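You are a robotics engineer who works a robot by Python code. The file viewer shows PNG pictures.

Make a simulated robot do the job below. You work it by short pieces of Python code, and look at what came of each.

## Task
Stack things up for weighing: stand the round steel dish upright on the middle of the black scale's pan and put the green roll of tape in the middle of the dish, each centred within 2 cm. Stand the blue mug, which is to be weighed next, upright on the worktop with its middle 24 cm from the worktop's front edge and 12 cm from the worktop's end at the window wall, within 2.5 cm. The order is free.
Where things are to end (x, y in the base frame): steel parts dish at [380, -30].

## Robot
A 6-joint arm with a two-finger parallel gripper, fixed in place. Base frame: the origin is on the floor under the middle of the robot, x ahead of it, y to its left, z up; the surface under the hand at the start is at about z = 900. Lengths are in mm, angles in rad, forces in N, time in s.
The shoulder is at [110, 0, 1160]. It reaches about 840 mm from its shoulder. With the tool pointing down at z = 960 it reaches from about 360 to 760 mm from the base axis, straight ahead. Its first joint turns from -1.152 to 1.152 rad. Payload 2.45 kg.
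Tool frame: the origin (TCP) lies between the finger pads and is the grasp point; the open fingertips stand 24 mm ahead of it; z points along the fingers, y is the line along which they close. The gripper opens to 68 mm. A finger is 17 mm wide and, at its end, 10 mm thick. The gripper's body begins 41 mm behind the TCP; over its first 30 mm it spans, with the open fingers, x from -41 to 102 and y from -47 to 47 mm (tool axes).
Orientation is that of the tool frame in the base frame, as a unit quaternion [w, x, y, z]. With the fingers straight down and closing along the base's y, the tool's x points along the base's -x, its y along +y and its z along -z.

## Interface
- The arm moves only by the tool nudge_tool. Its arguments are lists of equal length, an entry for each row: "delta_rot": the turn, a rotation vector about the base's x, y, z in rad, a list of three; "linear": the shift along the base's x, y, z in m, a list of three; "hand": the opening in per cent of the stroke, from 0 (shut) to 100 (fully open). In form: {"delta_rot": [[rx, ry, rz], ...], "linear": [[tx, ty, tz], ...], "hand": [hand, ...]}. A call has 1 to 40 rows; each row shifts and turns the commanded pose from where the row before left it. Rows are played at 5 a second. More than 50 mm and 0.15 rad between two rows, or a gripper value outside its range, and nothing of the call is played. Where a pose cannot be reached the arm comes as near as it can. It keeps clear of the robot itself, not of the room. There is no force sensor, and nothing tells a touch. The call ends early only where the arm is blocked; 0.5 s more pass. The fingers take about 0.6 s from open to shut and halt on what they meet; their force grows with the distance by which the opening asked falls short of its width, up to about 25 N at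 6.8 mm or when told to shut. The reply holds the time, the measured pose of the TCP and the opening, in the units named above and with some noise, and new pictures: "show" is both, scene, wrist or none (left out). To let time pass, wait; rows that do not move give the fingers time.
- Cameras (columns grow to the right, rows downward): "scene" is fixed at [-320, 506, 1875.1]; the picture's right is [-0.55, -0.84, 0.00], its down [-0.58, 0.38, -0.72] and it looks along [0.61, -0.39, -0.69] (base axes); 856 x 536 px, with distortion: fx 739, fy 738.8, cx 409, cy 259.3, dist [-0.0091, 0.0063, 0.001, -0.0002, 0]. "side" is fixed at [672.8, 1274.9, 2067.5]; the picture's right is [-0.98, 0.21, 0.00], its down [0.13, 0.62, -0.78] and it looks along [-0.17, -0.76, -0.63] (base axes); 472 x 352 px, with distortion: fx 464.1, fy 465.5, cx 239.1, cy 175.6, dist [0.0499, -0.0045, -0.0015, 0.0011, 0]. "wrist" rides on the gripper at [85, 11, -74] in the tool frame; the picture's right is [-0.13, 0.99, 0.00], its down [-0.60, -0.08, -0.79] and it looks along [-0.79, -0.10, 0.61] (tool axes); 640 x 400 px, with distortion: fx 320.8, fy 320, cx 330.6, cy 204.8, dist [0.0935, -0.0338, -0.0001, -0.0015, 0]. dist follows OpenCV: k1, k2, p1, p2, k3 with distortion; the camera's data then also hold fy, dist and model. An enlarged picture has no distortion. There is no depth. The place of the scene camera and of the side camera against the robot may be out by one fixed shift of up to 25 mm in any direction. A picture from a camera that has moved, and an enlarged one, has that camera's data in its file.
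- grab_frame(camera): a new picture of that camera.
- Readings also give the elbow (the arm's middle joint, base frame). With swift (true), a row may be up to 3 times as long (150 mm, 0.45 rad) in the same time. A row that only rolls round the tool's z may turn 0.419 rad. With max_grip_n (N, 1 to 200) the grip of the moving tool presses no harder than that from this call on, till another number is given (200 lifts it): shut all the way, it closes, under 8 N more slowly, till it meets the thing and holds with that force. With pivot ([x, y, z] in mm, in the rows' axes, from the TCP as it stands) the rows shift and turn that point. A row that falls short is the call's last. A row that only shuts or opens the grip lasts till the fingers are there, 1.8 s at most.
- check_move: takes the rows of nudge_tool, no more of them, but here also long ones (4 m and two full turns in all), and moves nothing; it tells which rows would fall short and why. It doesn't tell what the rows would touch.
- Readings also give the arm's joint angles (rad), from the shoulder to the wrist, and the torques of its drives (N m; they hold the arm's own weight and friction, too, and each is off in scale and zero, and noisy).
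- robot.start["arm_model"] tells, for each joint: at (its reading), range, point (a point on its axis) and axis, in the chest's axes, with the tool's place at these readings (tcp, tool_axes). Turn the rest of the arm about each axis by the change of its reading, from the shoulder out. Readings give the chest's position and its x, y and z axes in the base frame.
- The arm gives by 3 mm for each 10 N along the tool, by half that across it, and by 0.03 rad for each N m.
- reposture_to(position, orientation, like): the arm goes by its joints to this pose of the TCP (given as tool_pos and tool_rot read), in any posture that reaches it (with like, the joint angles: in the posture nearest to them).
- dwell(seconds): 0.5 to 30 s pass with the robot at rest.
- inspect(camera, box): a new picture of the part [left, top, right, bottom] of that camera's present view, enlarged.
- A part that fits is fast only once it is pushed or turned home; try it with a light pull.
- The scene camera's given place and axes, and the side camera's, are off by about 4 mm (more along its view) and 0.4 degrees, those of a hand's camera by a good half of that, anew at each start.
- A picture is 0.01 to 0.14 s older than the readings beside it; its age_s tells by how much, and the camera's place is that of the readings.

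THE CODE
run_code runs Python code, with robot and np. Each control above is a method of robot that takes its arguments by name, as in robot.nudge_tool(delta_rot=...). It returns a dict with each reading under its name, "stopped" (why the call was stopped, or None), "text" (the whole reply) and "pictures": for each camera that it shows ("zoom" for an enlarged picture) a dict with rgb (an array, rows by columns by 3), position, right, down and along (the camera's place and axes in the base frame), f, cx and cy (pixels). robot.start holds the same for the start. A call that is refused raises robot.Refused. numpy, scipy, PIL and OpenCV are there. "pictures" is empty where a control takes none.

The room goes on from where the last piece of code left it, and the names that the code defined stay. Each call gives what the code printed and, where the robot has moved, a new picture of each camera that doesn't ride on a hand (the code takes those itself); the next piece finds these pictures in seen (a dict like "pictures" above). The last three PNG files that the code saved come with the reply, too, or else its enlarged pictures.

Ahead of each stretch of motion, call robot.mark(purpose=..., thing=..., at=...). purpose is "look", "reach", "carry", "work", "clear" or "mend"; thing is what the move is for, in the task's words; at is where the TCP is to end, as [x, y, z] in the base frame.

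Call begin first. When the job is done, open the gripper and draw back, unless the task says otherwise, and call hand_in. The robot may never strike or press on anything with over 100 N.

Request:
begin()

```text
The code runs in /workdir/runs/start0.
time: 0.0
tool_pos: [499.2, -59.8, 1227.6]
tool_rot: [0.0, 0.0, 1.0, -0.001]
grip_width: 67.9
joint angles: [0.154, 0.087, 0.0, 1.768, 0.0, 1.286, -0.154]
joint torques: [-0.2, -7.1, 0.32, -5.33, -0.02, -0.03, -0.07]
elbow: [165.7, -9.0, 1470.2]
chest position: [110.2, 0.2, 1160.3]
chest axes: [[1.0, -0.0002, 0.0], [0.0002, 1.0, 0.0], [0.0, 0.0, 1.0]]
at 0 s; pictures: scene, side
```

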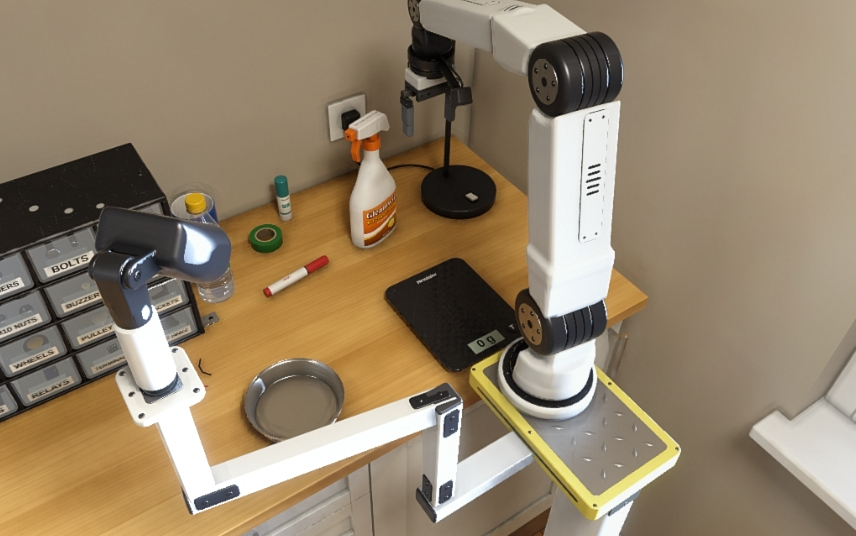

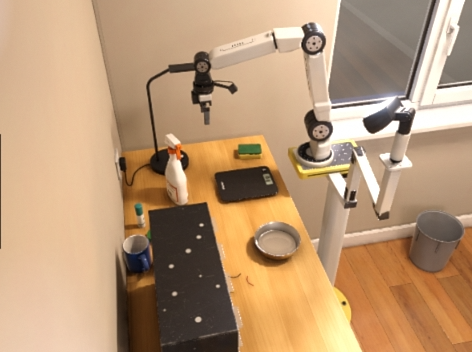

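```python
import json
from PIL import Image
print({k:(v if k!='pictures' else list(v.keys())) for k,v in robot.start.items()})
for k,p in robot.start['pictures'].items():
    print(k,{a:b for a,b in p.items() if a!='rgb'})
w=robot.grab_frame(camera='wrist')
print(w['text'])
p=w['pictures']['wrist']; print({a:b for a,b in p.items() if a!='rgb'})
Image.fromarray(p['rgb']).save('w0.png')
z=robot.inspect(camera='scene',box=[130,140,350,330])
Image.fromarray(z['pictures']['zoom']['rgb']).save('z1.png')
print({a:b for a,b in z['pictures']['zoom'].items() if a!='rgb'})
z2=robot.inspect(camera='side',box=[100,120,320,290])
Image.fromarray(z2['pictures']['zoom']['rgb']).save('z2.png')
```

```text
{'stopped': None, 'text': 'time: 0.0\ntool_pos: [499.2, -59.8, 1227.6]\ntool_rot: [0.0, 0.0, 1.0, -0.001]\ngrip_width: 67.9\njoint angles: [0.154, 0.087, 0.0, 1.768, 0.0, 1.286, -0.154]\njoint torques: [-0.2, -7.1, 0.32, -5.33, -0.02, -0.03, -0.07]\nelbow: [165.7, -9.0, 1470.2]\nchest position: [110.2, 0.2, 1160.3]\nchest axes: [[1.0, -0.0002, 0.0], [0.0002, 1.0, 0.0], [0.0, 0.0, 1.0]]', 'time': 0.0, 'tool_pos': [499.2, -59.8, 1227.6], 'tool_rot': [0.0, 0.0, 1.0, -0.001], 'grip_width': 67.9, 'joint angles': [0.154, 0.087, 0.0, 1.768, 0.0, 1.286, -0.154], 'joint torques': [-0.2, -7.1, 0.32, -5.33, -0.02, -0.03, -0.07], 'elbow': [165.7, -9.0, 1470.2], 'chest position': [110.2, 0.2, 1160.3], 'chest axes': [[1.0, -0.0002, 0.0], [0.0002, 1.0, 0.0], [0.0, 0.0, 1.0]], 'pictures': ['scene', 'wrist', 'side'], 'arm_model': {'at': [0.15376, 0.08709, 0.0, 1.76854, 0.0, 1.28543, -0.15394], 'range': [[-1.11701, 1.11701], [-0.31416, 2.70526], [0.0, 0.0], [0.03491, 2.56563], [-2.86234, 2.86234], [-2.00713, 2.00713], [-3.00197, 3.00197]], 'point': [[0.0, 0.0, -118.0], [0.0, 0.0, 0.0], [8.2, -1.3, 94.7],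 [55.5, -8.6, 313.1], [167.6, -26.0, 309.7], [388.9, -60.3, 244.1], [388.9, -60.3, 178.1]], 'axis': [[0.0, 0.0, -1.0], [0.1531, 0.9882, 0.0], [0.0, 0.0, 0.0], [0.1531, 0.9882, 0.0], [0.9483, -0.147, -0.2811], [0.1531, 0.9882, -0.0001], [0.0004, -0.0001, -1.0]], 'slides': [False, False, False, False, False, False, False], 'tcp': [389.0, -60.3, 67.1], 'tool_axes': [[-1.0, -0.0002, -0.0004], [-0.0002, 1.0, -0.0001], [0.0004, -0.0001, -1.0]]}}
scene {'position': array([-320. ,  506. , 1875.1]), 'right': array([-0.5455, -0.8381,  0.    ]), 'down': array([-0.5789,  0.3768, -0.7231]), 'along': array([ 0.606 , -0.3945, -0.6907]), 'f': 739.0, 'cx': 409.0, 'cy': 259.3, 'fy': 738.8, 'dist': array([-0.0091,  0.0063,  0.001 , -0.0002,  0.    ]), 'model': 'radial', 'age_s': 0.111}
wrist {'position': array([ 414. ,  -50.4, 1302.9]), 'right': array([ 1.287e-01,  9.917e-01, -3.000e-04]), 'down': array([ 0.6039, -0.0782,  0.7932]), 'along': array([ 0.7866, -0.1022, -0.609 ]), 'f': 320.8, 'cx': 330.6, 'cy': 204.8, 'fy': 320.0, 'dist': array([ 0.0935, -0.0338, -0.0001, -0.0015,  0.    ]), 'model': 'radial', 'age_s': 0.114}
side {'position': array([ 672.8, 1274.9, 2067.5]), 'right': array([-0.9769,  0.2137,  0.    ]), 'down': array([ 0.1347,  0.6159, -0.7762]), 'along': array([-0.1659, -0.7583, -0.6304]), 'f': 464.1, 'cx': 239.1, 'cy': 175.6, 'fy': 465.5, 'dist': array([ 0.0499, -0.0045, -0.0015,  0.0011,  0.    ]), 'model': 'radial', 'age_s': 0.124}
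taken
{'position': array([ 414. ,  -50.4, 1302.9]), 'right': array([ 1.287e-01,  9.917e-01, -3.000e-04]), 'down': array([ 0.6039, -0.0782,  0.7932]), 'along': array([ 0.7866, -0.1022, -0.609 ]), 'f': 320.8, 'cx': 330.6, 'cy': 204.8, 'fy': 320.0, 'dist': array([ 0.0935, -0.0338, -0.0001, -0.0015,  0.    ]), 'model': 'radial', 'age_s': 0.114}
{'position': array([-320. ,  506. , 1875.1]), 'right': array([-0.5455, -0.8381,  0.    ]), 'down': array([-0.5789,  0.3768, -0.7231]), 'along': array([ 0.606 , -0.3945, -0.6907]), 'f': 2083.8, 'cx': 905.0, 'cy': 337.2, 'age_s': 0.111}
at 0 s; pictures: w0.png, z1.png, z2.png
```

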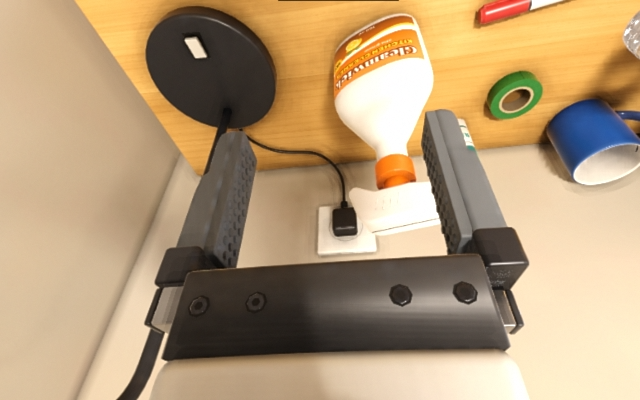

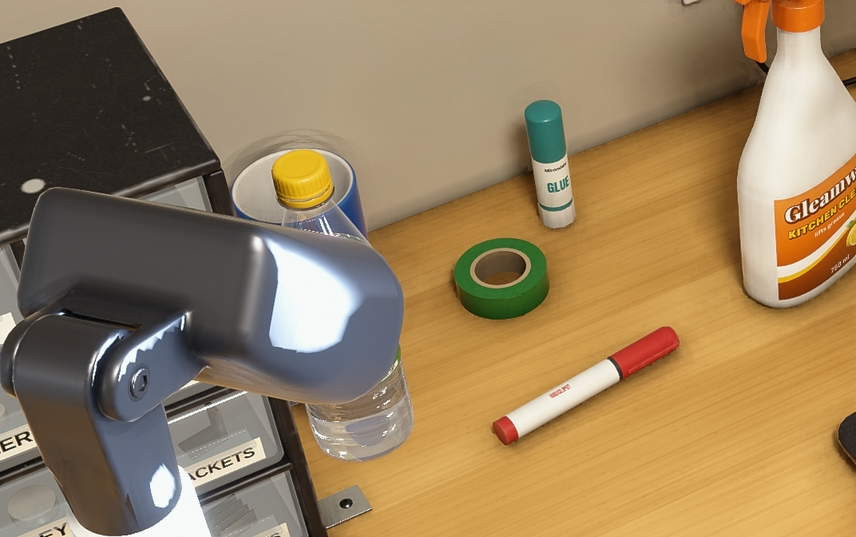

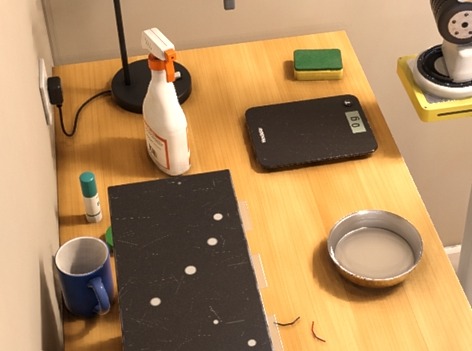

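```python
import cv2
from scipy.spatial.transform import Rotation as R
def ray(p,u,v):
    if 'dist' in p:
        K=np.array([[p['f'],0,p['cx']],[0,p.get('fy',p['f']),p['cy']],[0,0,1.]])
        x,y=cv2.undistortPoints(np.array([[[u,v]]],float),K,np.array(p['dist'],float))[0,0]
    else:
        x=(u-p['cx'])/p['f']; y=(v-p['cy'])/p['f']
    d=np.array(p['along'])+x*np.array(p['right'])+y*np.array(p['down'])
    return np.array(p['position'],float),d/np.linalg.norm(d)
def onz(p,u,v,z=900):
    o,d=ray(p,u,v); return o+d*(z-o[2])/d[2]
def proj(p,P):
    P=np.atleast_2d(np.array(P,float))-np.array(p['position'])
    Q=np.c_[P@p['right'],P@p['down'],P@p['along']]
    if 'dist' in p:
        K=np.array([[p['f'],0,p['cx']],[0,p.get('fy',p['f']),p['cy']],[0,0,1.]])
        return cv2.projectPoints(Q,np.zeros(3),np.zeros(3),K,np.array(p['dist'],float))[0][:,0]
    return np.c_[p['cx']+p['f']*Q[:,0]/Q[:,2],p['cy']+p['f']*Q[:,1]/Q[:,2]]
def tri(*obs):
    A=np.zeros((3,3));b=np.zeros(3);rs=[]
    for p,u,v in obs:
        o,d=ray(p,u,v);M=np.eye(3)-np.outer(d,d);A+=M;b+=M@o;rs.append((o,M))
    X=np.linalg.solve(A,b)
    return X,[round(float(np.linalg.norm(M@(X-o))),1) for o,M in rs]
def zoom(cam,box,name=None):
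    p=robot.inspect(camera=cam,box=box)['pictures']['zoom']
    if name: Image.fromarray(p['rgb']).save(name+'.png')
    return p
np.set_printoptions(precision=1,suppress=True)
S0=robot.start['pictures']['scene'];D0=robot.start['pictures']['side'];W0=w['pictures']['wrist']
Z1=z['pictures']['zoom'];Z2=z2['pictures']['zoom']
Za=zoom('scene',[370,230,670,418],'a')
Zb=zoom('scene',[200,330,400,455],'b')
Zc=zoom('side',[200,125,320,215],'c')
```

```text
at 0 s; pictures: a.png, b.png, c.png
```

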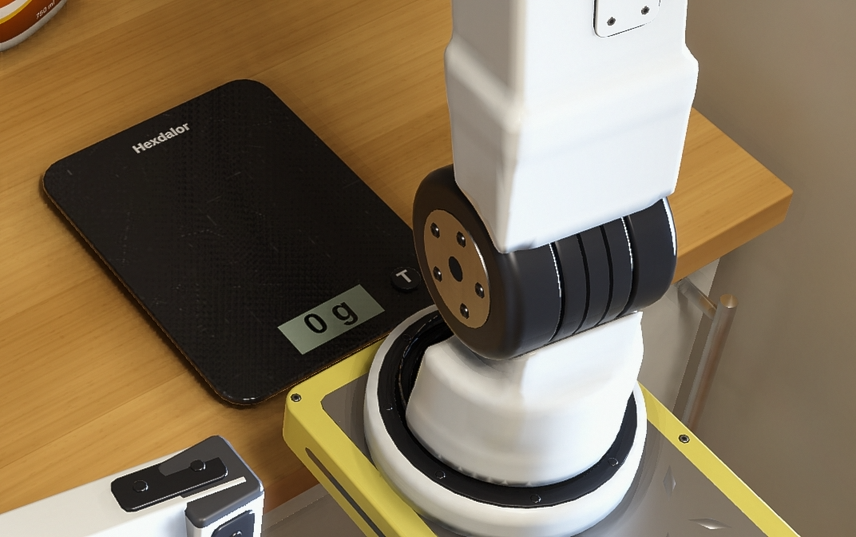

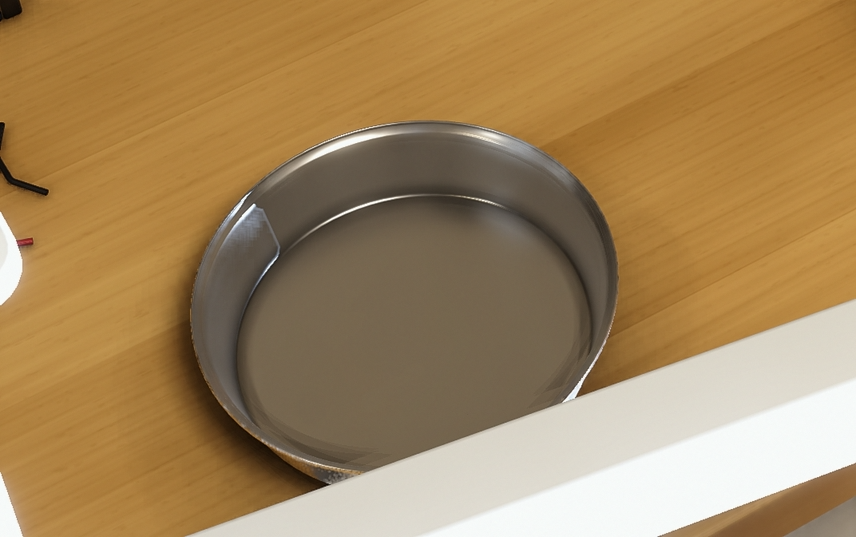

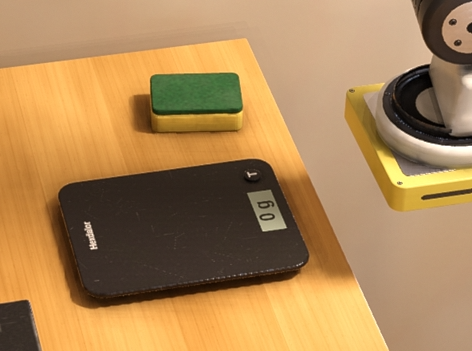

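```python
print('corner',tri((Za,793,191),(Zc,246,38)), onz(Za,793,191),onz(Zc,246,38))
print('T button',tri((Za,404,276),(Zc,252,175)))
print('lcd',tri((Za,277,328),(Zc,261,232)),tri((Za,360,285),(Zc,247,193)),tri((Za,384,310),(Zc,272,190)),tri((Za,302,354),(Zc,287,229)))
print('yellow screw',tri((Za,296,398),(Zc,400,183)))
for n,(u,v) in dict(a=(42,168),b=(250,73),c=(237,410)).items(): print(n,onz(Za,u,v,920))
for n,(u,v) in dict(a=(56,186),b=(268,157),c=(311,262),d=(87,297)).items(): print(n,onz(Zc,u,v,920))
print('back corner', onz(S0,453,134),onz(Z2,53,64),onz(W0,199,176))
print('front edge',[onz(S0,*q) for q in [(648,297),(612,323),(372,451),(230,536)]],[onz(D0,*q) for q in [(263,135),(358,340)]])
print('glue top',tri((Z1,542,110),(Z2,87,176)))
print('tape',onz(Z1,500,268,919),onz(W0,516,99,919),tri((Z1,500,268),(W0,516,99)))
print('mug rim',tri((Z1,294,193),(Z2,83,256)),tri((Z1,294,193),(W0,608,165)),tri((Z2,83,256),(W0,608,165)))
Zd=zoom('wrist',[440,0,640,200],'d')
Ze=zoom('side',[110,195,190,285],'e')
Zf=zoom('scene',[380,20,520,150],'f')
```

```text
corner (array([ 209.5, -350.5,  920. ]), [6.0, 6.0]) [ 216.  -360.7  900. ] [ 201.7 -388.8  900. ]
T button (array([272.9, -87.3, 940.7]), [4.4, 4.4])
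lcd (array([285.2,  -4.3, 936.4]), [5.1, 5.1]) (array([283.9, -63.6, 937.7]), [4.9, 4.9]) (array([259.3, -61.6, 939.7]), [4.2, 4.2]) (array([260.2,  -3.1, 937.8]), [4.1, 4.1])
yellow screw (array([ 178.6,   69.3, 1036.9]), [4.4, 4.4])
a [477.4  38.9 920. ]
b [ 476.6 -122.   920. ]
c [255.6  46.4 920. ]
a [ 464.2 -143.9  920. ]
b [ 242.6 -144.3  920. ]
c [245.2  23.4 920. ]
d [464.6  26.5 920. ]
back corner [ 833.3 -366.8  900. ] [ 818.6 -397.7  900. ] [ 818.1 -344.3  900. ]
front edge [array([ 216. , -360.6,  900. ]), array([ 205.9, -261.1,  900. ]), array([216.4, 223.1, 900. ]), array([208.7, 455.1, 900. ])] [array([ 200. , -386.7,  900. ]), array([198.5, 643.2, 900. ])]
glue top (array([ 756.2,   96.6, 1016.6]), [3.3, 3.3])
tape [728.7 155.9 919. ] [709.8 162.6 919. ] (array([708.2, 160. , 930.2]), [5.7, 5.7])
mug rim (array([ 770.2,  267.1, 1012.7]), [4.2, 4.2]) (array([775.5, 267.6, 998.9]), [4.3, 4.3]) (array([ 768.7,  258.4, 1004.7]), [5.0, 5.0])
at 0 s; pictures: d.png, e.png, f.png
```

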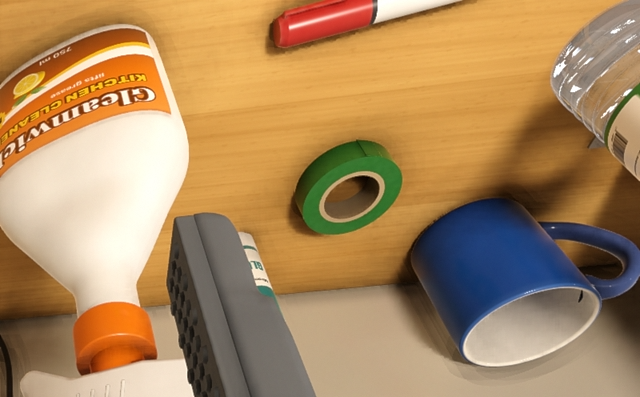

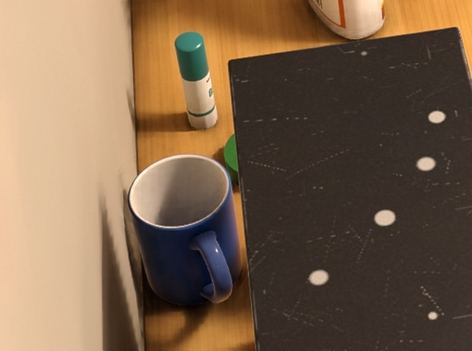

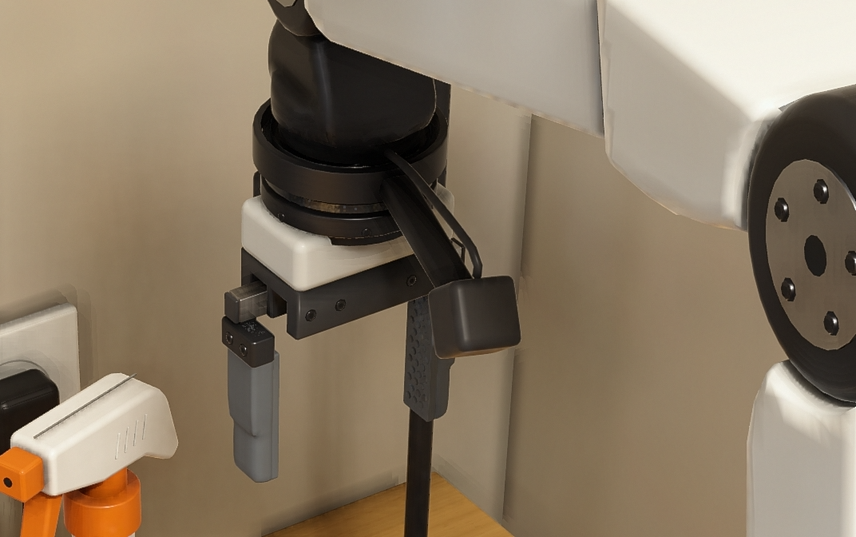

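```python
from PIL import ImageDraw
def overlay(p,pts,name,col='red',r=3,scale=1):
    im=Image.fromarray(p['rgb']).convert('RGB')
    if scale!=1: im=im.resize((int(im.width*scale),int(im.height*scale)),Image.LANCZOS)
    d=ImageDraw.Draw(im)
    for u,v in (proj(p,pts)+0.5)*scale-0.5:
        d.ellipse([u-r,v-r,u+r,v+r],outline=col)
    im.save(name+'.png')
tips=[[499.2+a,-59.8+b,1203.6] for a in(-8.5,8.5) for b in(-44,-34,34,44)]
Zg=zoom('side',[175,70,255,130])
Zh=zoom('scene',[385,70,485,145])
overlay(Zg,tips,'g',scale=2);overlay(Zh,tips,'h');overlay(W0,tips,'i',scale=2)
print(proj(Zg,tips),proj(Zh,tips))
```

```text
[[180.8 275.2]
 [183.5 284. ]
 [202.5 346.3]
 [205.4 355.8]
 [152.4 278.5]
 [155.  287.3]
 [173.1 349.8]
 [175.8 359.4]] [[545.8 411.1]
 [509.7 424.7]
 [258.  519.3]
 [220.  533.6]
 [502.6 376.2]
 [466.7 389.5]
 [216.2 482.4]
 [178.4 496.5]]
at 0 s; pictures: g.png, h.png, i.png
```

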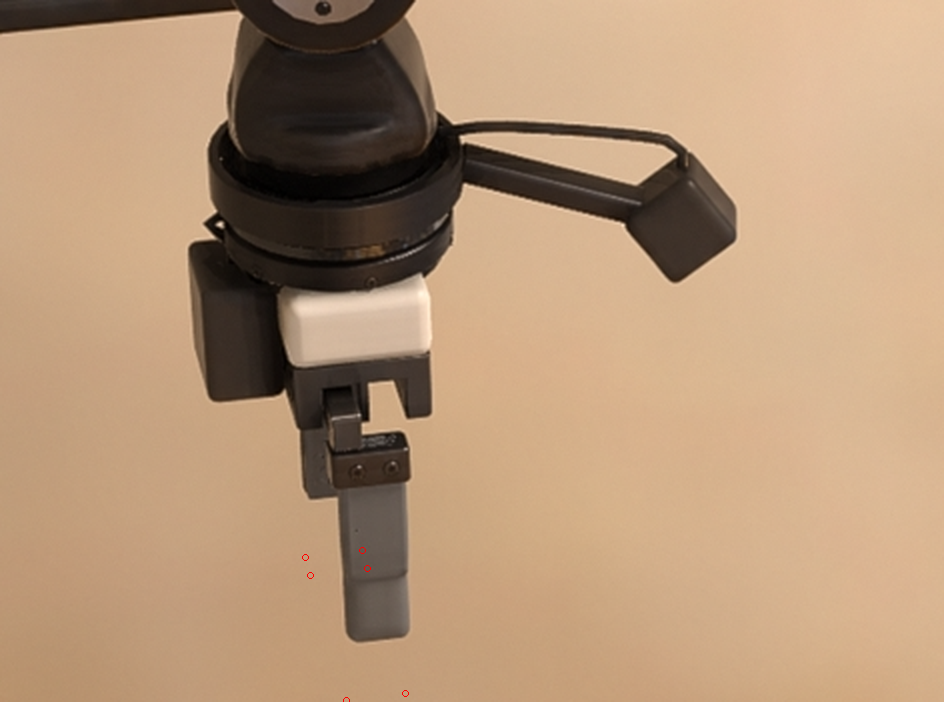

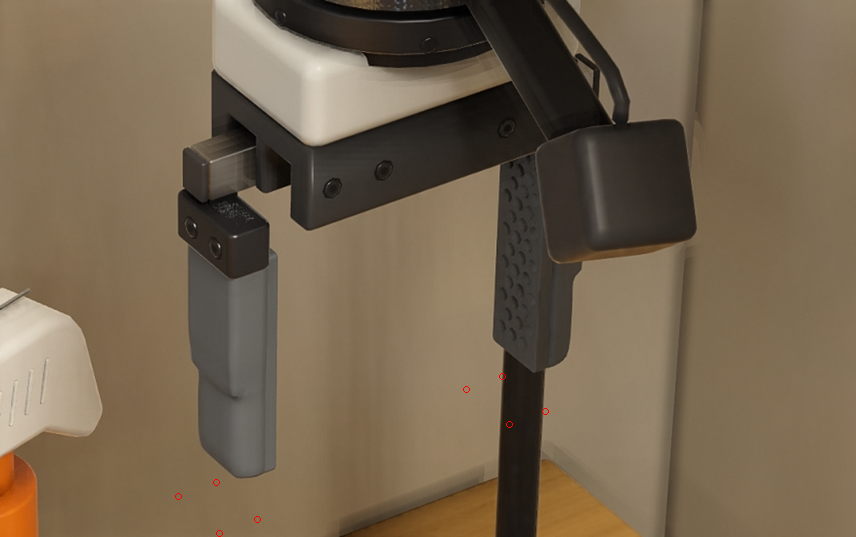

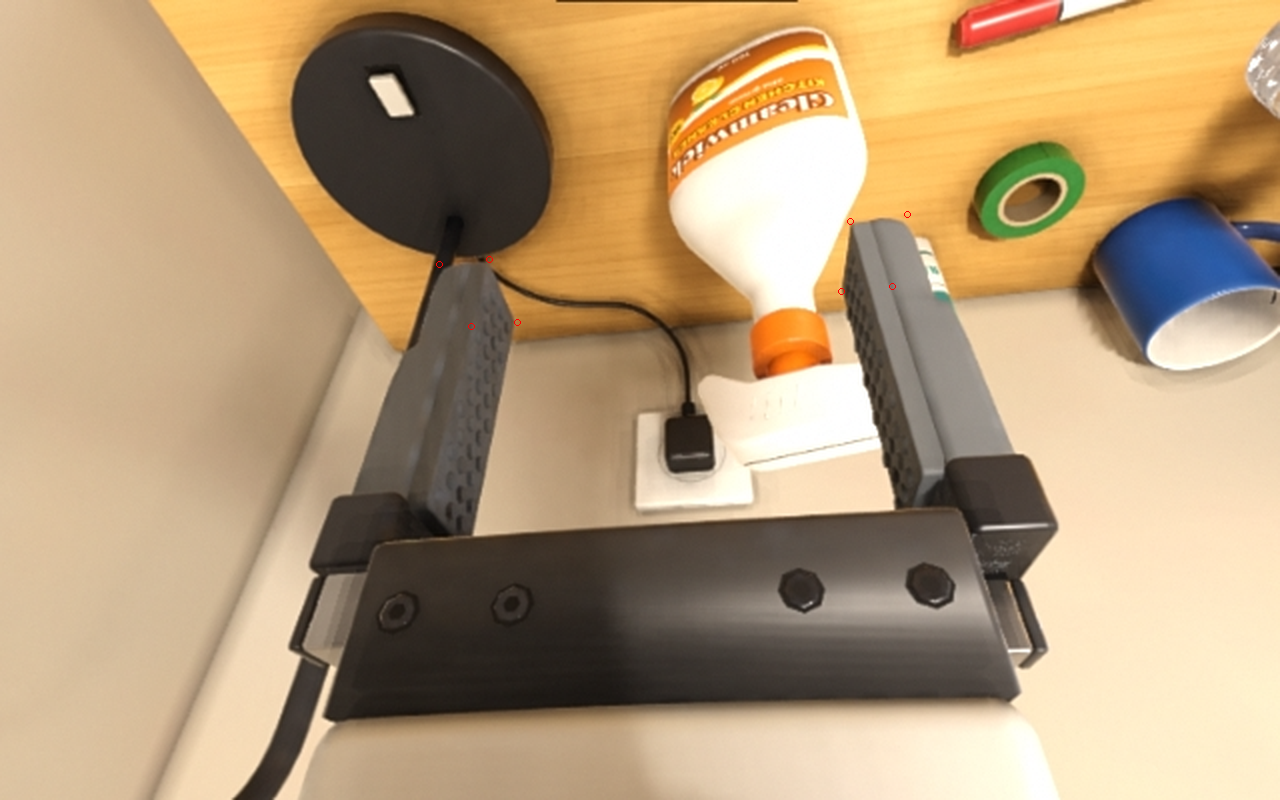

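```python
Zi=zoom('scene',[310,80,520,230],'a')
Zj=zoom('wrist',[130,0,450,270],'b')
Zk=zoom('side',[105,125,215,215],'c')
```

```text
at 0 s; pictures: a.png, b.png, c.png
```

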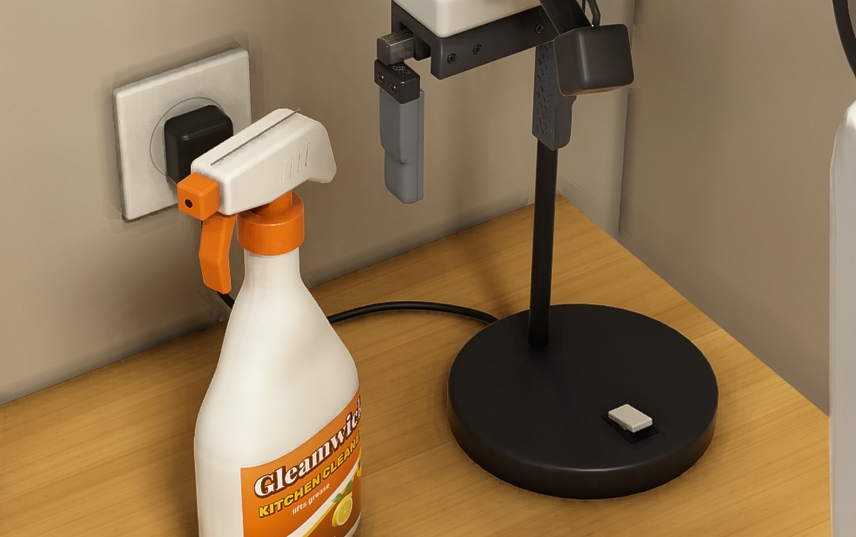

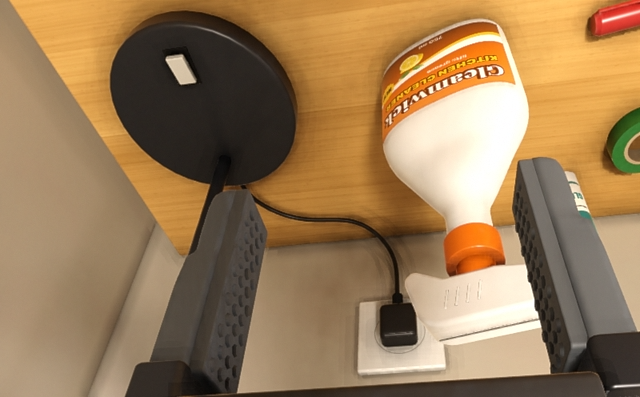

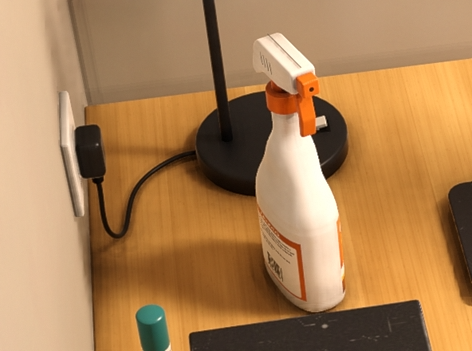

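```python
Zl=zoom('side',[225,205,325,290],'a')
Zm=zoom('scene',[120,135,300,255],'b')
Zn=zoom('side',[110,190,290,352],'c')
```

```text
at 0 s; pictures: a.png, b.png, c.png
```

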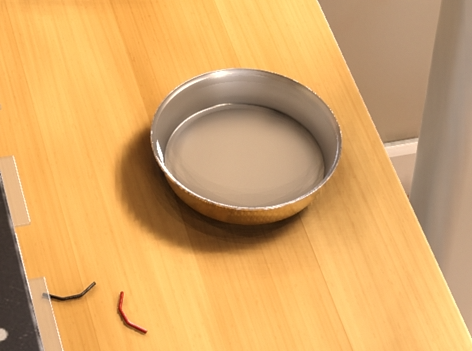

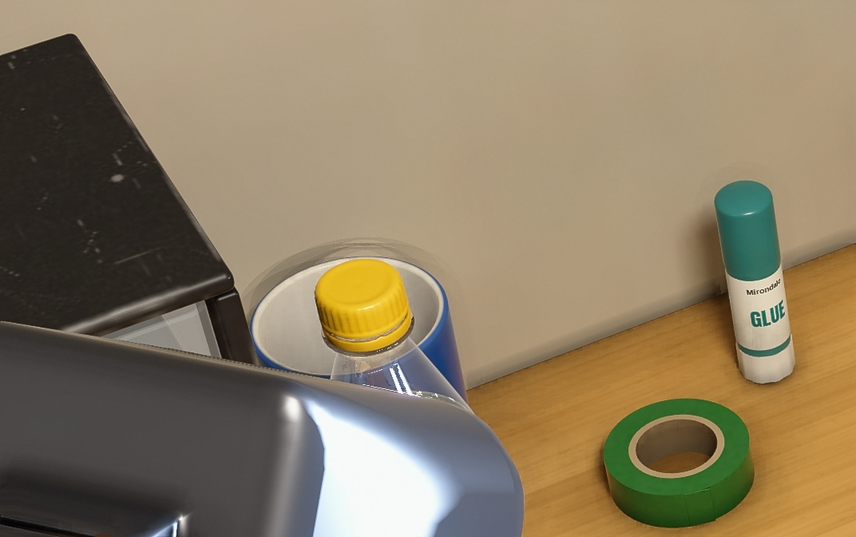

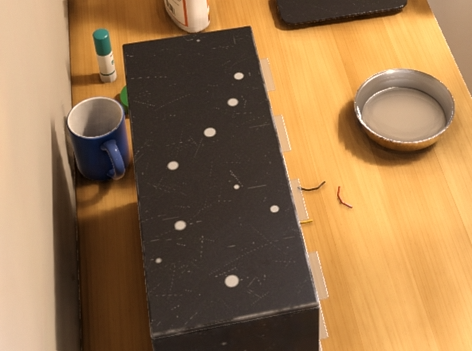

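```python
from scipy.optimize import least_squares
def camname(p):
    pos=np.array(p['position'])
    if np.allclose(pos,S0['position'],atol=.5): return 'scene'
    if np.allclose(pos,D0['position'],atol=.5): return 'side'
    return 'wrist'
known=[((490.7,-15.8,1203.6),[(Zh,238,479),(Zg,205,319)]),((490.7,-25.8,1203.6),[(Zh,276,469)]),((507.7,-15.8,1203.6),[(Zh,199,446),(Zg,174,322)]),
((490.7,-93.8,1203.6),[(Zh,535,373),(W0,244.5,131)]),((507.7,-93.8,1203.6),[(Zh,494,339),(Zg,152.5,250),(W0,257,161)]),((490.7,-103.8,1203.6),[(Zh,569,360)]),((490.7,-25.8,1203.6),[(W0,425.5,111)])]
LM={'corner':[(Za,793,191),(Zc,246,38)],'T':[(Za,404,276),(Zc,252,175)],
'l1':[(Za,277,328),(Zc,261,232)],'l2':[(Za,360,285),(Zc,247,193)],'l3':[(Za,384,310),(Zc,272,190)],'l4':[(Za,302,354),(Zc,287,229)],
'screw':[(Za,296,398),(Zc,400,183)],'glue':[(Zm,743,197),(Ze,189,42)],'tape':[(Zm,676,446),(Zd,352,196)],
'mug':[(Zm,349,319),(Ze,180,190),(Zd,531,327)],'bcorner':[(Zi,561,194),(Zj,182,256),(Zk,86,105)],
'switch':[(Zi,630,416),(Zj,181,69)],'pole':[(Zi,538,343),(Zj,224,162),(Zk,226,138)],
'sockTR':[(Zi,247,48),(Zj,358,375),(Zk,62,92)],'sockTL':[(Zi,115,90),(Zj,446,370)],'nozzle':[(Zi,189,203),(Zk,311,89)],
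'cabB':[(Zm,73,34),(Ze,230,60)],'cabF':[(Zm,232,279),(Ze,460,28)],'cabspot':[(Zm,117,178),(Ze,364,53)],
'marker':[(Z1,675,334),(Zd,274,35)],'hex':[(Zb,46,192),(Zl,95,284)]}
def adj(p,c):
    q=dict(p);Rm=R.from_rotvec(c[3:6]).as_matrix()
    q['position']=np.array(p['position'])+c[:3]
    for k in('right','down','along'): q[k]=Rm@np.array(p[k])
    return q
names=list(LM)
def unpack(x):
    sh=x[:3]
    C={'scene':np.r_[sh+x[3:6],x[6:9]],'side':np.r_[sh+x[9:12],x[12:15]],'wrist':x[15:21]}
    return C,dict(zip(names,x[21:].reshape(-1,3)))
def res(x):
    C,P=unpack(x);r=[x[:3]/15,x[3:6]/3,x[6:9]/.004,x[9:12]/3,x[12:15]/.004,x[15:18]/1.5,x[18:21]/.003]
    def e(X,p,u,v):
        n=camname(p);o,d=ray(adj(p,C[n]),u,v);w_=X-o;L=w_@d
        return (w_-L*d)/max(0.5,L*{'scene':.0008,'side':.0012,'wrist':.003}[n])
    for X,ob in known:
        for o in ob:r.append(e(np.array(X),*o)*.7)
    for n in names:
        for o in LM[n]:r.append(e(P[n],*o))
    r.append([(P['corner'][2]-900)/3,(P['bcorner'][2]-P['corner'][2])/1])
    return np.concatenate(r)
x0=np.r_[np.zeros(21),np.concatenate([tri(*LM[n])[0] for n in names])]
sol=least_squares(res,x0,loss='soft_l1',x_scale='jac')
C,P=unpack(sol.x)
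print(sol.cost,{k:(v[:3],np.degrees(v[3:])*10) for k,v in C.items()})
def fx(p): return adj(p,C[camname(p)]) if camname(p)!='wrist' else p
for n in names: print(n,P[n],tri(*[(adj(p,C[camname(p)]),u,v) for p,u,v in LM[n]])[1])
```

```text
6.039721362668434 {'scene': (array([  4.6,   2.6, -13.3]), array([-1.2,  1.9,  1.3])), 'side': (array([  3.5,   3.9, -13.9]), array([ 2.8,  0.5, -0.4])), 'wrist': (array([-0.2,  0.2, -0.3]), array([ 0.3, -1. , -0.8]))}
corner [ 211.8 -346.5  900.9] [0.3, 0.3]
T [275.6 -83.9 921.3] [0.3, 0.3]
l1 [287.6  -0.5 916.4] [0.6, 0.6]
l2 [286.4 -60.  917.9] [0.2, 0.2]
l3 [262.  -58.3 920.3] [0.5, 0.5]
l4 [262.8   0.2 918.3] [0.5, 0.5]
screw [ 181.1   73.  1017.7] [0.1, 0.1]
glue [760.  100.9 995.8] [0.5, 0.5]
tape [713.6 164.4 918.2] [0.8, 0.8]
mug [774.9 271.5 994.8] [0.8, 0.8, 0.4]
bcorner [ 817.5 -346.5  901.1] [1.0, 1.7, 1.1]
switch [ 582.1 -225.8  932.3] [0.1, 0.1]
pole [ 676.6 -230.1  921.6] [1.0, 0.5, 0.5]
sockTR [ 816.5 -121.4 1081.1] [0.7, 0.3, 0.9]
sockTL [ 816.1  -38.2 1082.4] [0.3, 0.3]
nozzle [ 601.2   32.5 1158.8] [0.1, 0.1]
cabB [ 717.4  351.7 1198.8] [0.0, 0.0]
cabF [ 559.4  351.3 1197.1] [0.1, 0.1]
cabspot [ 627.6  365.5 1199.6] [0.2, 0.2]
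marker [602.   91.7 909.2] [0.2, 0.2]
hex [470.6 376.6 901.6] [0.4, 0.4]
at 0 s; pictures: none, as the robot has not moved
```

```python
def fx0(p): return adj(p,C[camname(p)])
def fitcirc(obs,x0,fixz=None):
    def r(x):
        out=[]
        for p,pts in obs:
            for u,v in pts:
                X=onz(p,u,v,fixz if fixz else x[2]);out.append(np.hypot(*(X[:2]-x[:2]))-x[3])
        return out
    s=least_squares(r,x0);return s.x,np.abs(s.fun).max()
print('dish rim',fitcirc([(fx0(Zb),[(191,315),(205,255),(250,192),(320,143),(420,120),(500,132),(570,172),(608,225),(619,280),(607,340),(215,395),(260,440),(330,466)]),(fx0(Zl),[(151,135),(165,98),(200,76),(240,69),(290,79),(325,103),(341,140),(330,178),(295,202),(250,210),(200,199),(165,172)])],[380,250,940,70]))
print('dish floor',fitcirc([(fx0(Zb),[(237,350),(250,297),(282,252),(340,214),(420,195),(500,205),(560,246),(590,310)]),(fx0(Zl),[(165,152),(176,127),(200,110),(228,104),(270,110),(305,130),(324,165)])],[380,250,905,60]))
print('mug rim',fitcirc([(fx0(Zm),[(251,330),(263,298),(300,271),(400,260),(435,278),(447,305),(440,333),(260,353)]),(fx0(Ze),[(128,197),(140,172),(165,158),(190,154),(220,163),(232,185),(220,211),(180,227),(145,220)]),(fx0(Zd),[(461,350),(480,319),(520,296),(570,286),(601,299),(592,326),(550,353),(490,366)])],[775,270,995,40]))
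print('tape top',fitcirc([(fx0(Zm),[(604,453),(620,418),(680,399),(730,410),(750,438),(735,470),(680,495),(630,488)]),(fx0(Zd),[(302,212),(320,179),(370,156),(402,175),(385,212),(335,234)])],[713,164,918,28]))
print('tape hole',fitcirc([(fx0(Zm),[(636,449),(650,427),(682,419),(717,441),(705,463),(672,474)]),(fx0(Zd),[(324,206),(338,184),(363,176),(380,187),(367,208),(340,218)])],[713,164,918,15]))
print('front edge',[onz(fx0(Za),*q,900.5) for q in [(793,191),(680,250),(300,467)]],[onz(fx0(Zl),*q,900.5) for q in [(319,0),(384,145),(471,338)]],onz(fx0(D0),358,340,900.5))
print('end',[onz(fx0(Zc),*q,900.5) for q in [(0,67),(120,53),(246,38)]],[onz(fx0(Zi),*q,900.5) for q in [(561,194),(700,309),(828,415)]])
print('sponge',[onz(fx0(Zc),*q,930) for q in [(150,76),(238,72),(243,110),(152,115)]])
print('scale',[onz(fx0(Zc),*q,918) for q in [(56,186),(268,157),(311,262),(87,297)]],[onz(fx0(Za),*q,918) for q in [(38,168),(250,72),(235,410)]])
print('lampbase',fitcirc([(fx0(Zi),[(448,380),(470,338),(520,311),(590,305),(670,326),(717,390),(690,445),(590,473),(490,447)])],[630,-228,922,70],922))
Zo=zoom('side',[130,10,270,130],'a')
Zp=zoom('scene',[380,0,560,130],'b')
Zq=zoom('wrist',[540,0,640,130],'c')
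```

```text
dish rim (array([330.3, 291.4, 940.6,  74.8]), np.float64(0.735336540844159))
dish floor (array([331.1, 291.1, 911.5,  63.2]), np.float64(1.3728746452509242))
mug rim (array([775.2, 270.7, 995.4,  39.2]), np.float64(1.8906314760112082))
tape top (array([714.3, 164.1, 917.8,  31.1]), np.float64(1.73692266536127))
tape hole (array([714.1, 164. , 917.9,  17.3]), np.float64(1.0964095861710952))
front edge [array([ 211.9, -346.7,  900.5]), array([ 214. , -252. ,  900.5]), array([210.2,  39.2, 900.5])] [array([210.2, 113. , 900.5]), array([211.3, 288.4, 900.5]), array([212.1, 483.3, 900.5])] [207.5 662.3 900.5]
end [array([ 490.1, -350.3,  900.5]), array([ 356. , -348.8,  900.5]), array([ 212. , -347.6,  900.5])] [array([ 818.5, -347.7,  900.5]), array([ 673. , -347.8,  900.5]), array([ 551.7, -347.8,  900.5])]
sponge [array([ 341.6, -258.5,  930. ]), array([ 248.4, -245.8,  930. ]), array([ 260.2, -179. ,  930. ]), array([ 354.3, -190.5,  930. ])]
scale [array([ 469.2, -111.4,  918. ]), array([ 251.1, -111.8,  918. ]), array([253.4,  52.3, 918. ]), array([469.5,  55.4, 918. ])] [array([470.4,  49.7, 918. ]), array([ 469.8, -111.8,  918. ]), array([251.4,  55.2, 918. ])]
lampbase (array([ 629.2, -227.5,  930.3,   77.7]), np.float64(0.9245058007789453))
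at 0 s; pictures: a.png, b.png, c.png
```

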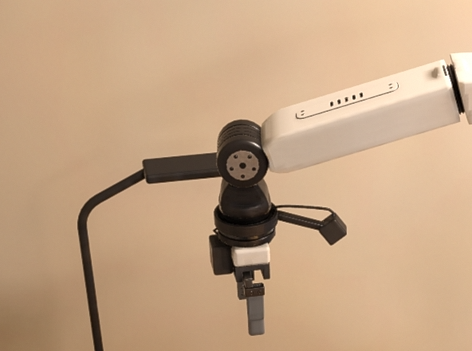

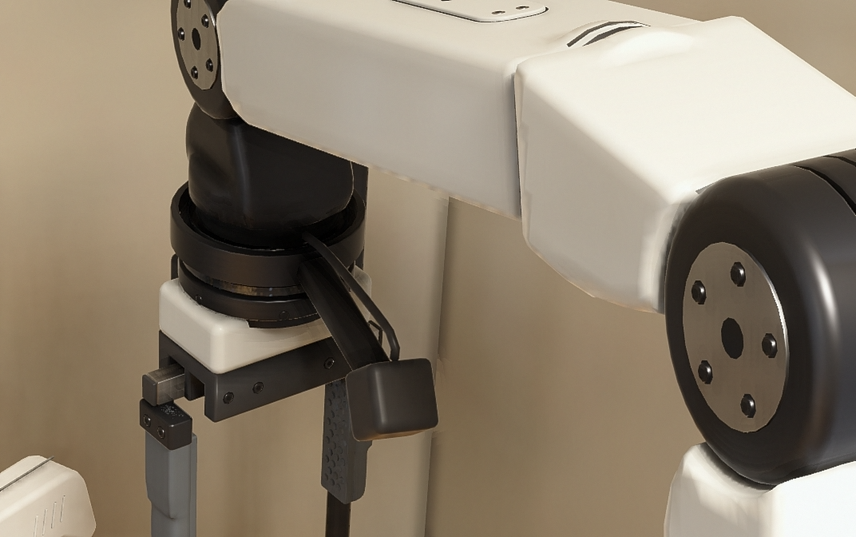

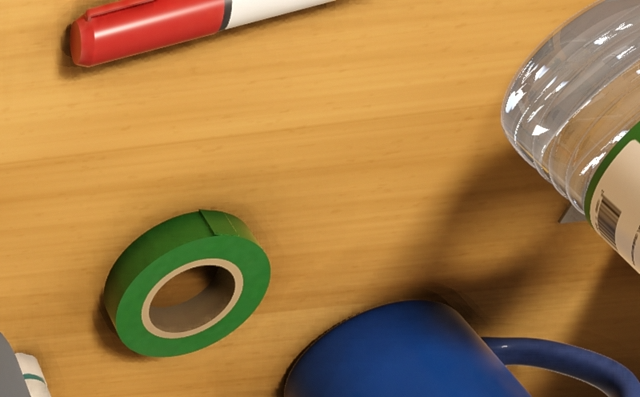

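```python
s_=fx0(Z1)
for z in (900,905,910): print('bottle base',z,fitcirc([(s_,[(308,420),(320,447),(345,460),(375,459),(400,447),(413,428)])],[640,275,z,30],z))
for z in (900,905,910): print('bottle base w',z,[onz(fx0(Zq),*q,z) for q in [(502,110),(520,70),(560,28),(515,160)]])
for z in (1080,1100,1120,1140): print('cap',z,onz(fx0(Zm),357,283,z))
print('lamp',[ (lambda o,d:o+d*(-229-o[1])/d[1])(*ray(fx0(Zo),*q)) for q in [(98,350),(83,215),(95,200),(145,172),(145,183),(217,166),(217,177)]])
print('stand plate',tri((fx0(S0),160,385),(fx0(D0),397,161)),'head',tri((fx0(S0),195,255),(fx0(D0),375,122)),tri((fx0(S0),110,225),(fx0(D0),405,103)))
print('stand elbow',tri((fx0(S0),215,497),(fx0(D0),384,212)),tri((fx0(S0),435,397),(fx0(D0),352,176)))
zz=1268.6
print('rail',[onz(fx0(Zh),*q,zz)-[499.2,-59.8,1227.6] for q in [(307,230),(292,218)]])
print('spray base',[onz(fx0(Z1),*q,902) for q in [(745,290),(775,307),(815,300),(850,272)]],[onz(fx0(Zk),*q,902) for q in [(265,270),(300,307),(330,309),(345,295)]])
print('spray top',tri((fx0(Zi),298,110),(fx0(Zk),270,36)))
print('handle',[ (onz(fx0(Ze),*q,z)) for q,z in [((203,238),980),((222,275),955)]], tri((fx0(Zd),600,297),(fx0(Ze),205,240)),tri((fx0(Zd),543,229),(fx0(Ze),208,291)))
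Zr=zoom('scene',[60,190,280,440],'a')
Zs=zoom('side',[280,85,430,235],'b')
Zt=zoom('wrist',[520,60,640,200],'c')
```

```text
bottle base 900 (array([ 647.2,  293.5, -238.3,   34.5]), np.float64(1.8869760296275189))
bottle base 905 (array([642.2, 294.6, 905. ,  34.3]), np.float64(1.8771741040190761))
bottle base 910 (array([637.2, 295.7, 927.8,  34.1]), np.float64(1.8673620735647063))
bottle base w 900 [array([652.9, 267.5, 900. ]), array([637.5, 266. , 900. ]), array([623.3, 272.1, 900. ]), array([675.5, 283.9, 900. ])]
bottle base w 905 [array([650. , 263.5, 905. ]), array([634.8, 262. , 905. ]), array([620.7, 268.1, 905. ]), array([672.2, 279.7, 905. ])]
bottle base w 910 [array([647. , 259.6, 910. ]), array([632. , 258.1, 910. ]), array([618.1, 264.1, 910. ]), array([669. , 275.6, 910. ])]
cap 1080 [ 686.  285. 1080.]
cap 1100 [ 660.4  290.7 1100. ]
cap 1120 [ 634.8  296.4 1120. ]
cap 1140 [ 609.2  302.1 1140. ]
lamp [array([ 676.2, -229. , 1069.1]), array([ 672. , -229. , 1261.5]), array([ 655.7, -229. , 1279.5]), array([ 593.6, -229. , 1309.3]), array([ 595. , -229. , 1295.2]), array([ 508. , -229. , 1308.1]), array([ 508.9, -229. , 1293.8])]
stand plate (array([ 106.7,  479.9, 1360.9]), [0.9, 0.9]) head (array([ 151. ,  416.3, 1440.3]), [2.1, 2.1]) (array([ 122.7,  472.8, 1520.9]), [1.8, 1.8])
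stand elbow (array([  97. ,  470. , 1178.9]), [1.3, 1.3]) (array([  89.1,  219.1, 1128.4]), [26.0, 26.0])
rail [array([-18.7,  34.3,  41. ]), array([-13.1,  34.4,  41. ])]
spray base [array([621.3,  27.7, 902. ]), array([595.6,  19.1, 902. ]), array([586.9,  -7.2, 902. ]), array([598.2, -42.1, 902. ])] [array([656.9, -42.1, 902. ]), array([630.2,  16.7, 902. ]), array([603.2,  25.4, 902. ]), array([587.1,   9.2, 902. ])]
spray top (array([ 627.7,  -42.6, 1167.8]), [1.3, 1.3])
handle [array([761.5, 309.6, 980. ]), array([751.3, 327.8, 955. ])] (array([761.5, 313.2, 983.1]), [1.9, 1.9]) (array([763.7, 309.4, 915.6]), [2.4, 2.4])
at 0 s; pictures: a.png, b.png, c.png
```

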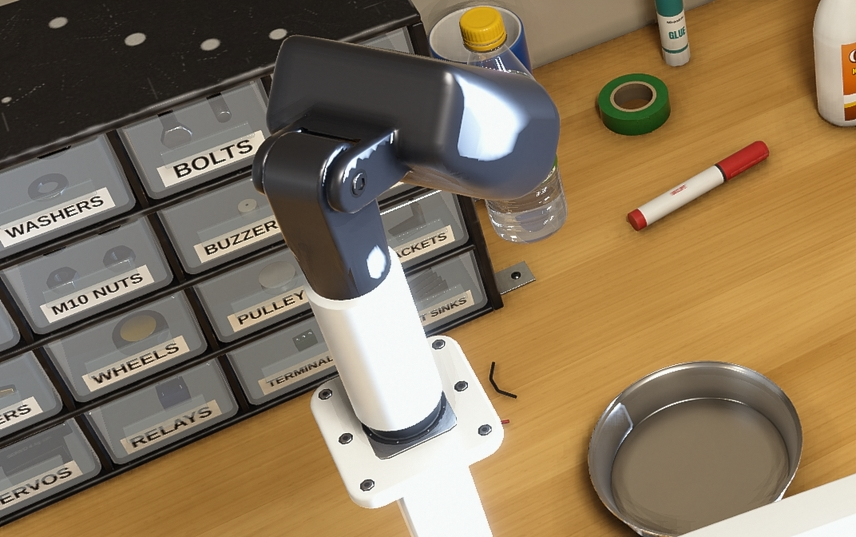

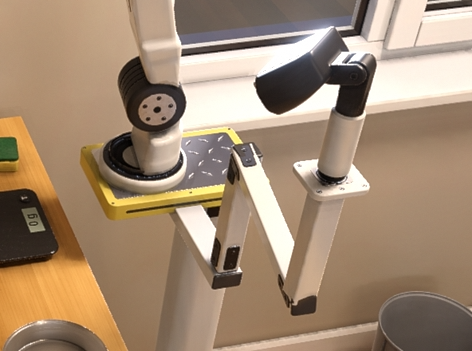

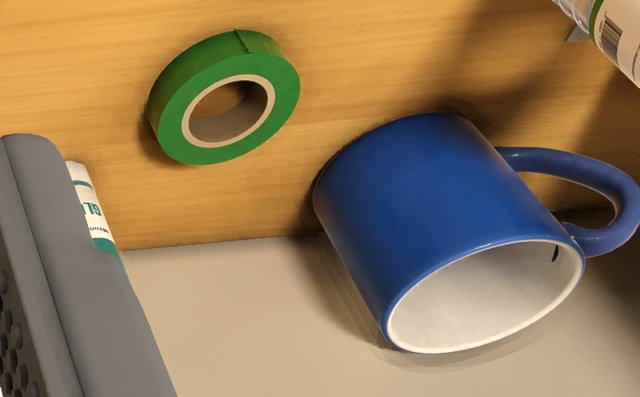

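```python
def circ(c,r,z,n=48):
    a=np.linspace(0,2*np.pi,n,endpoint=False);return np.c_[c[0]+r*np.cos(a),c[1]+r*np.sin(a),np.full(n,z)]
def ov(p,sets,name,scale=1,r=1.2):
    im=Image.fromarray(p['rgb']).convert('RGB')
    if scale!=1: im=im.resize((int(im.width*scale),int(im.height*scale)),Image.LANCZOS)
    d=ImageDraw.Draw(im)
    for pts,col in sets:
        pts=np.atleast_2d(pts);pts=pts[(pts-p['position'])@p['along']>5]
        if len(pts)==0: continue
        for u,v in (proj(p,pts)+0.5)*scale-0.5:
            if abs(u)<1e4 and abs(v)<1e4: d.ellipse([u-r,v-r,u+r,v+r],fill=col)
    im.save(name+'.png')
Zu=zoom('side',[240,212,318,270]);Zv=zoom('scene',[225,350,367,445])
dc=(330.3,291.4)
sets=[(circ(dc,74.8,940.6),'red'),(circ(dc,61,903),'lime'),(circ(dc,63,900.5),'blue')]
ov(fx0(Zu),sets,'a',2);ov(fx0(Zv),sets,'b',1.3)
```

```text
at 0 s; pictures: a.png, b.png
```

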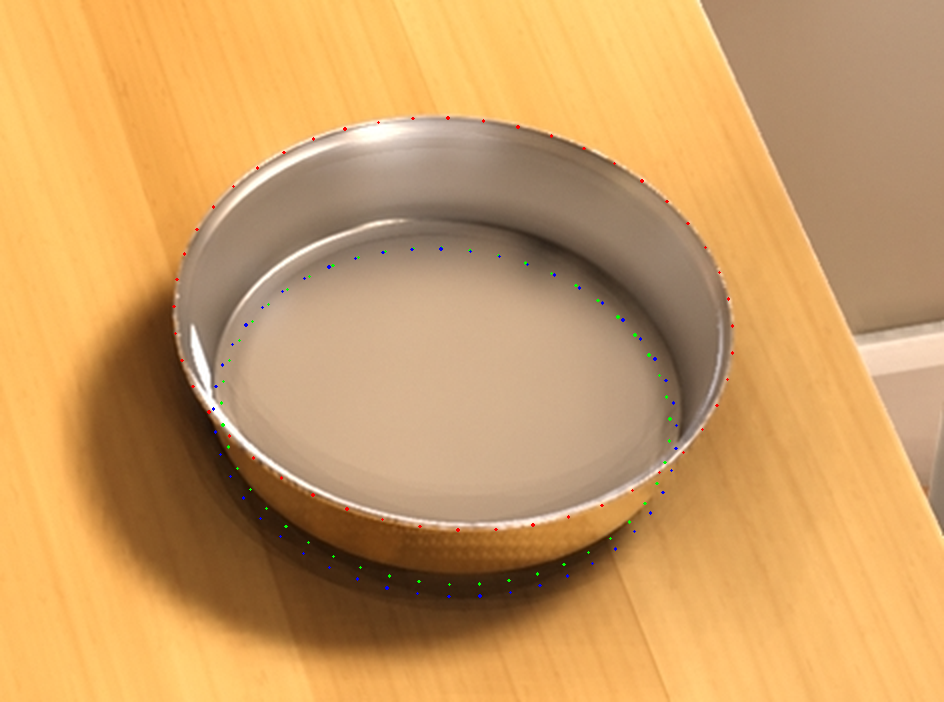

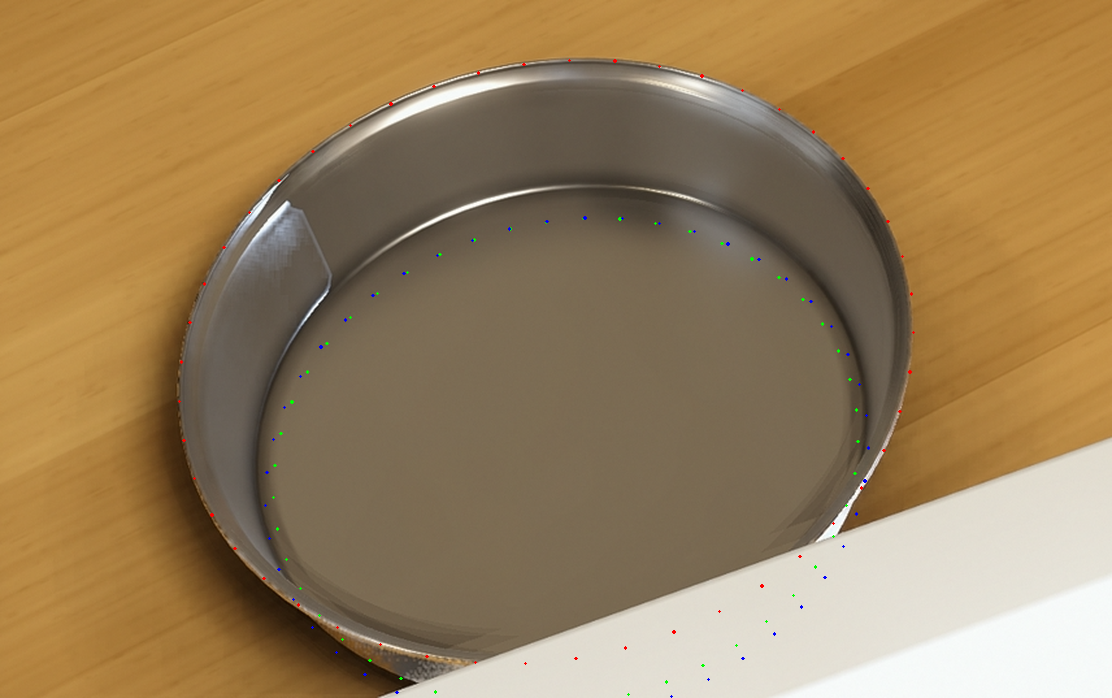

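```python
from scipy.interpolate import PchipInterpolator, CubicSpline
R0=R.from_quat([0,1,0,0])
def Rz(d): return R.from_euler('z',d,degrees=True)
def Rx(d): return R.from_euler('x',d,degrees=True)
def Ry(d): return R.from_euler('y',d,degrees=True)
def meas(r):
    q=r['tool_rot'];return np.array(r['tool_pos']),R.from_quat([q[1],q[2],q[3],q[0]])
cmd={'p':np.array([499.2,-60.0,1227.5]),'R':R0,'h':100.}
def plan(wps,start=None,vmax=42,wmax=0.125,acc=12,vend=None):
    """wps: list of (pos,Rot,hand). One smooth path through them, easing in and out."""
    st=start or cmd
    Ps=np.array([st['p']]+[np.array(w[0],float) for w in wps]);Rs=[st['R']]+[w[1] for w in wps];Hs=[st['h']]+[w[2] for w in wps]
    rv=np.array([(r*st['R'].inv()).as_rotvec() for r in Rs])
    k=vmax/wmax
    seg=np.maximum(np.maximum(np.linalg.norm(np.diff(Ps,axis=0),axis=1),k*np.linalg.norm(np.diff(rv,axis=0),axis=1)),1e-3)
    t=np.r_[0,np.cumsum(seg)]
    f=PchipInterpolator(t,np.c_[Ps,rv,Hs])
    tt=np.linspace(0,t[-1],1500);Y=f(tt)
    ds=np.maximum(np.linalg.norm(np.diff(Y[:,:3],axis=0),axis=1),k*np.linalg.norm(np.diff(Y[:,3:6],axis=0),axis=1))
    s=np.r_[0,np.cumsum(ds+1e-9)];L=s[-1]
    n=1
    while True:
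        i=np.arange(n);v=np.minimum(np.minimum(acc*(i+.7),(vend or acc)*(n-i-.3)),vmax)
        if v.sum()>=L: break
        n+=1
    ss=np.cumsum(v)*L/v.sum()
    Yr=f(np.interp(ss,s,tt));Yr[-1]=Y[-1]
    return [(y[:3],R.from_rotvec(y[3:6])*st['R'],float(np.clip(y[6],0,100))) for y in Yr]
def rows(poses,start=None):
    st=start or cmd;p,r=st['p'],st['R'];o=dict(delta_rot=[],linear=[],hand=[])
    for P_,R_,h in poses:
        o['linear'].append(((P_-p)/1000).tolist());o['delta_rot'].append((R_*r.inv()).as_rotvec().tolist());o['hand'].append(float(h));p,r=P_,R_
    return o
def go(poses,**kw):
    r=robot.nudge_tool(**rows(poses),**kw)
    cmd.update(p=np.array(poses[-1][0],float),R=poses[-1][1],h=poses[-1][2])
    p,Rm=meas(r)
    print('stopped',r['stopped'],'t',r['time'],'pos',p,'err',p-cmd['p'],'rot err deg',np.degrees((Rm*cmd['R'].inv()).as_rotvec()),'grip',r['grip_width'],'q',r['joint angles'],'tau',r['joint torques'])
    return r
def last(poses): return dict(p=np.array(poses[-1][0],float),R=poses[-1][1],h=poses[-1][2])
def chk(wps,start=None):
    print(robot.check_move(**rows([(np.array(w[0],float),w[1],w[2]) for w in wps],start))['text'])
def pct(mm): return mm/68*100
u=np.array([0.5,-0.866,0])
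Rd=Rz(30)*Rx(20)*R0
print(Rd.as_matrix().round(2)*10)
zt=Rd.apply([0,0,1])
Gd=np.array([330.3,291.4,939])+73.6*u
Pd=np.array([380,-30,939+18])+73.6*u
chk([(Gd-70*zt,Rd,50),(Gd,Rd,50),(Gd+[0,0,60],Rd,50),((Gd+Pd)/2+[0,0,60],Rd,50),(Pd+[0,0,40],Rd,50),(Pd,Rd,50),(Pd-60*zt,Rd,50)])
print(Gd,Pd)
```

```text
[[-8.7 -4.7 -1.7]
 [-5.   8.1  3. ]
 [ 0.   3.4 -9.4]]
every row is in reach
[367.1 227.7 939. ] [416.8 -93.7 957. ]
at 0 s; pictures: scene, side
```

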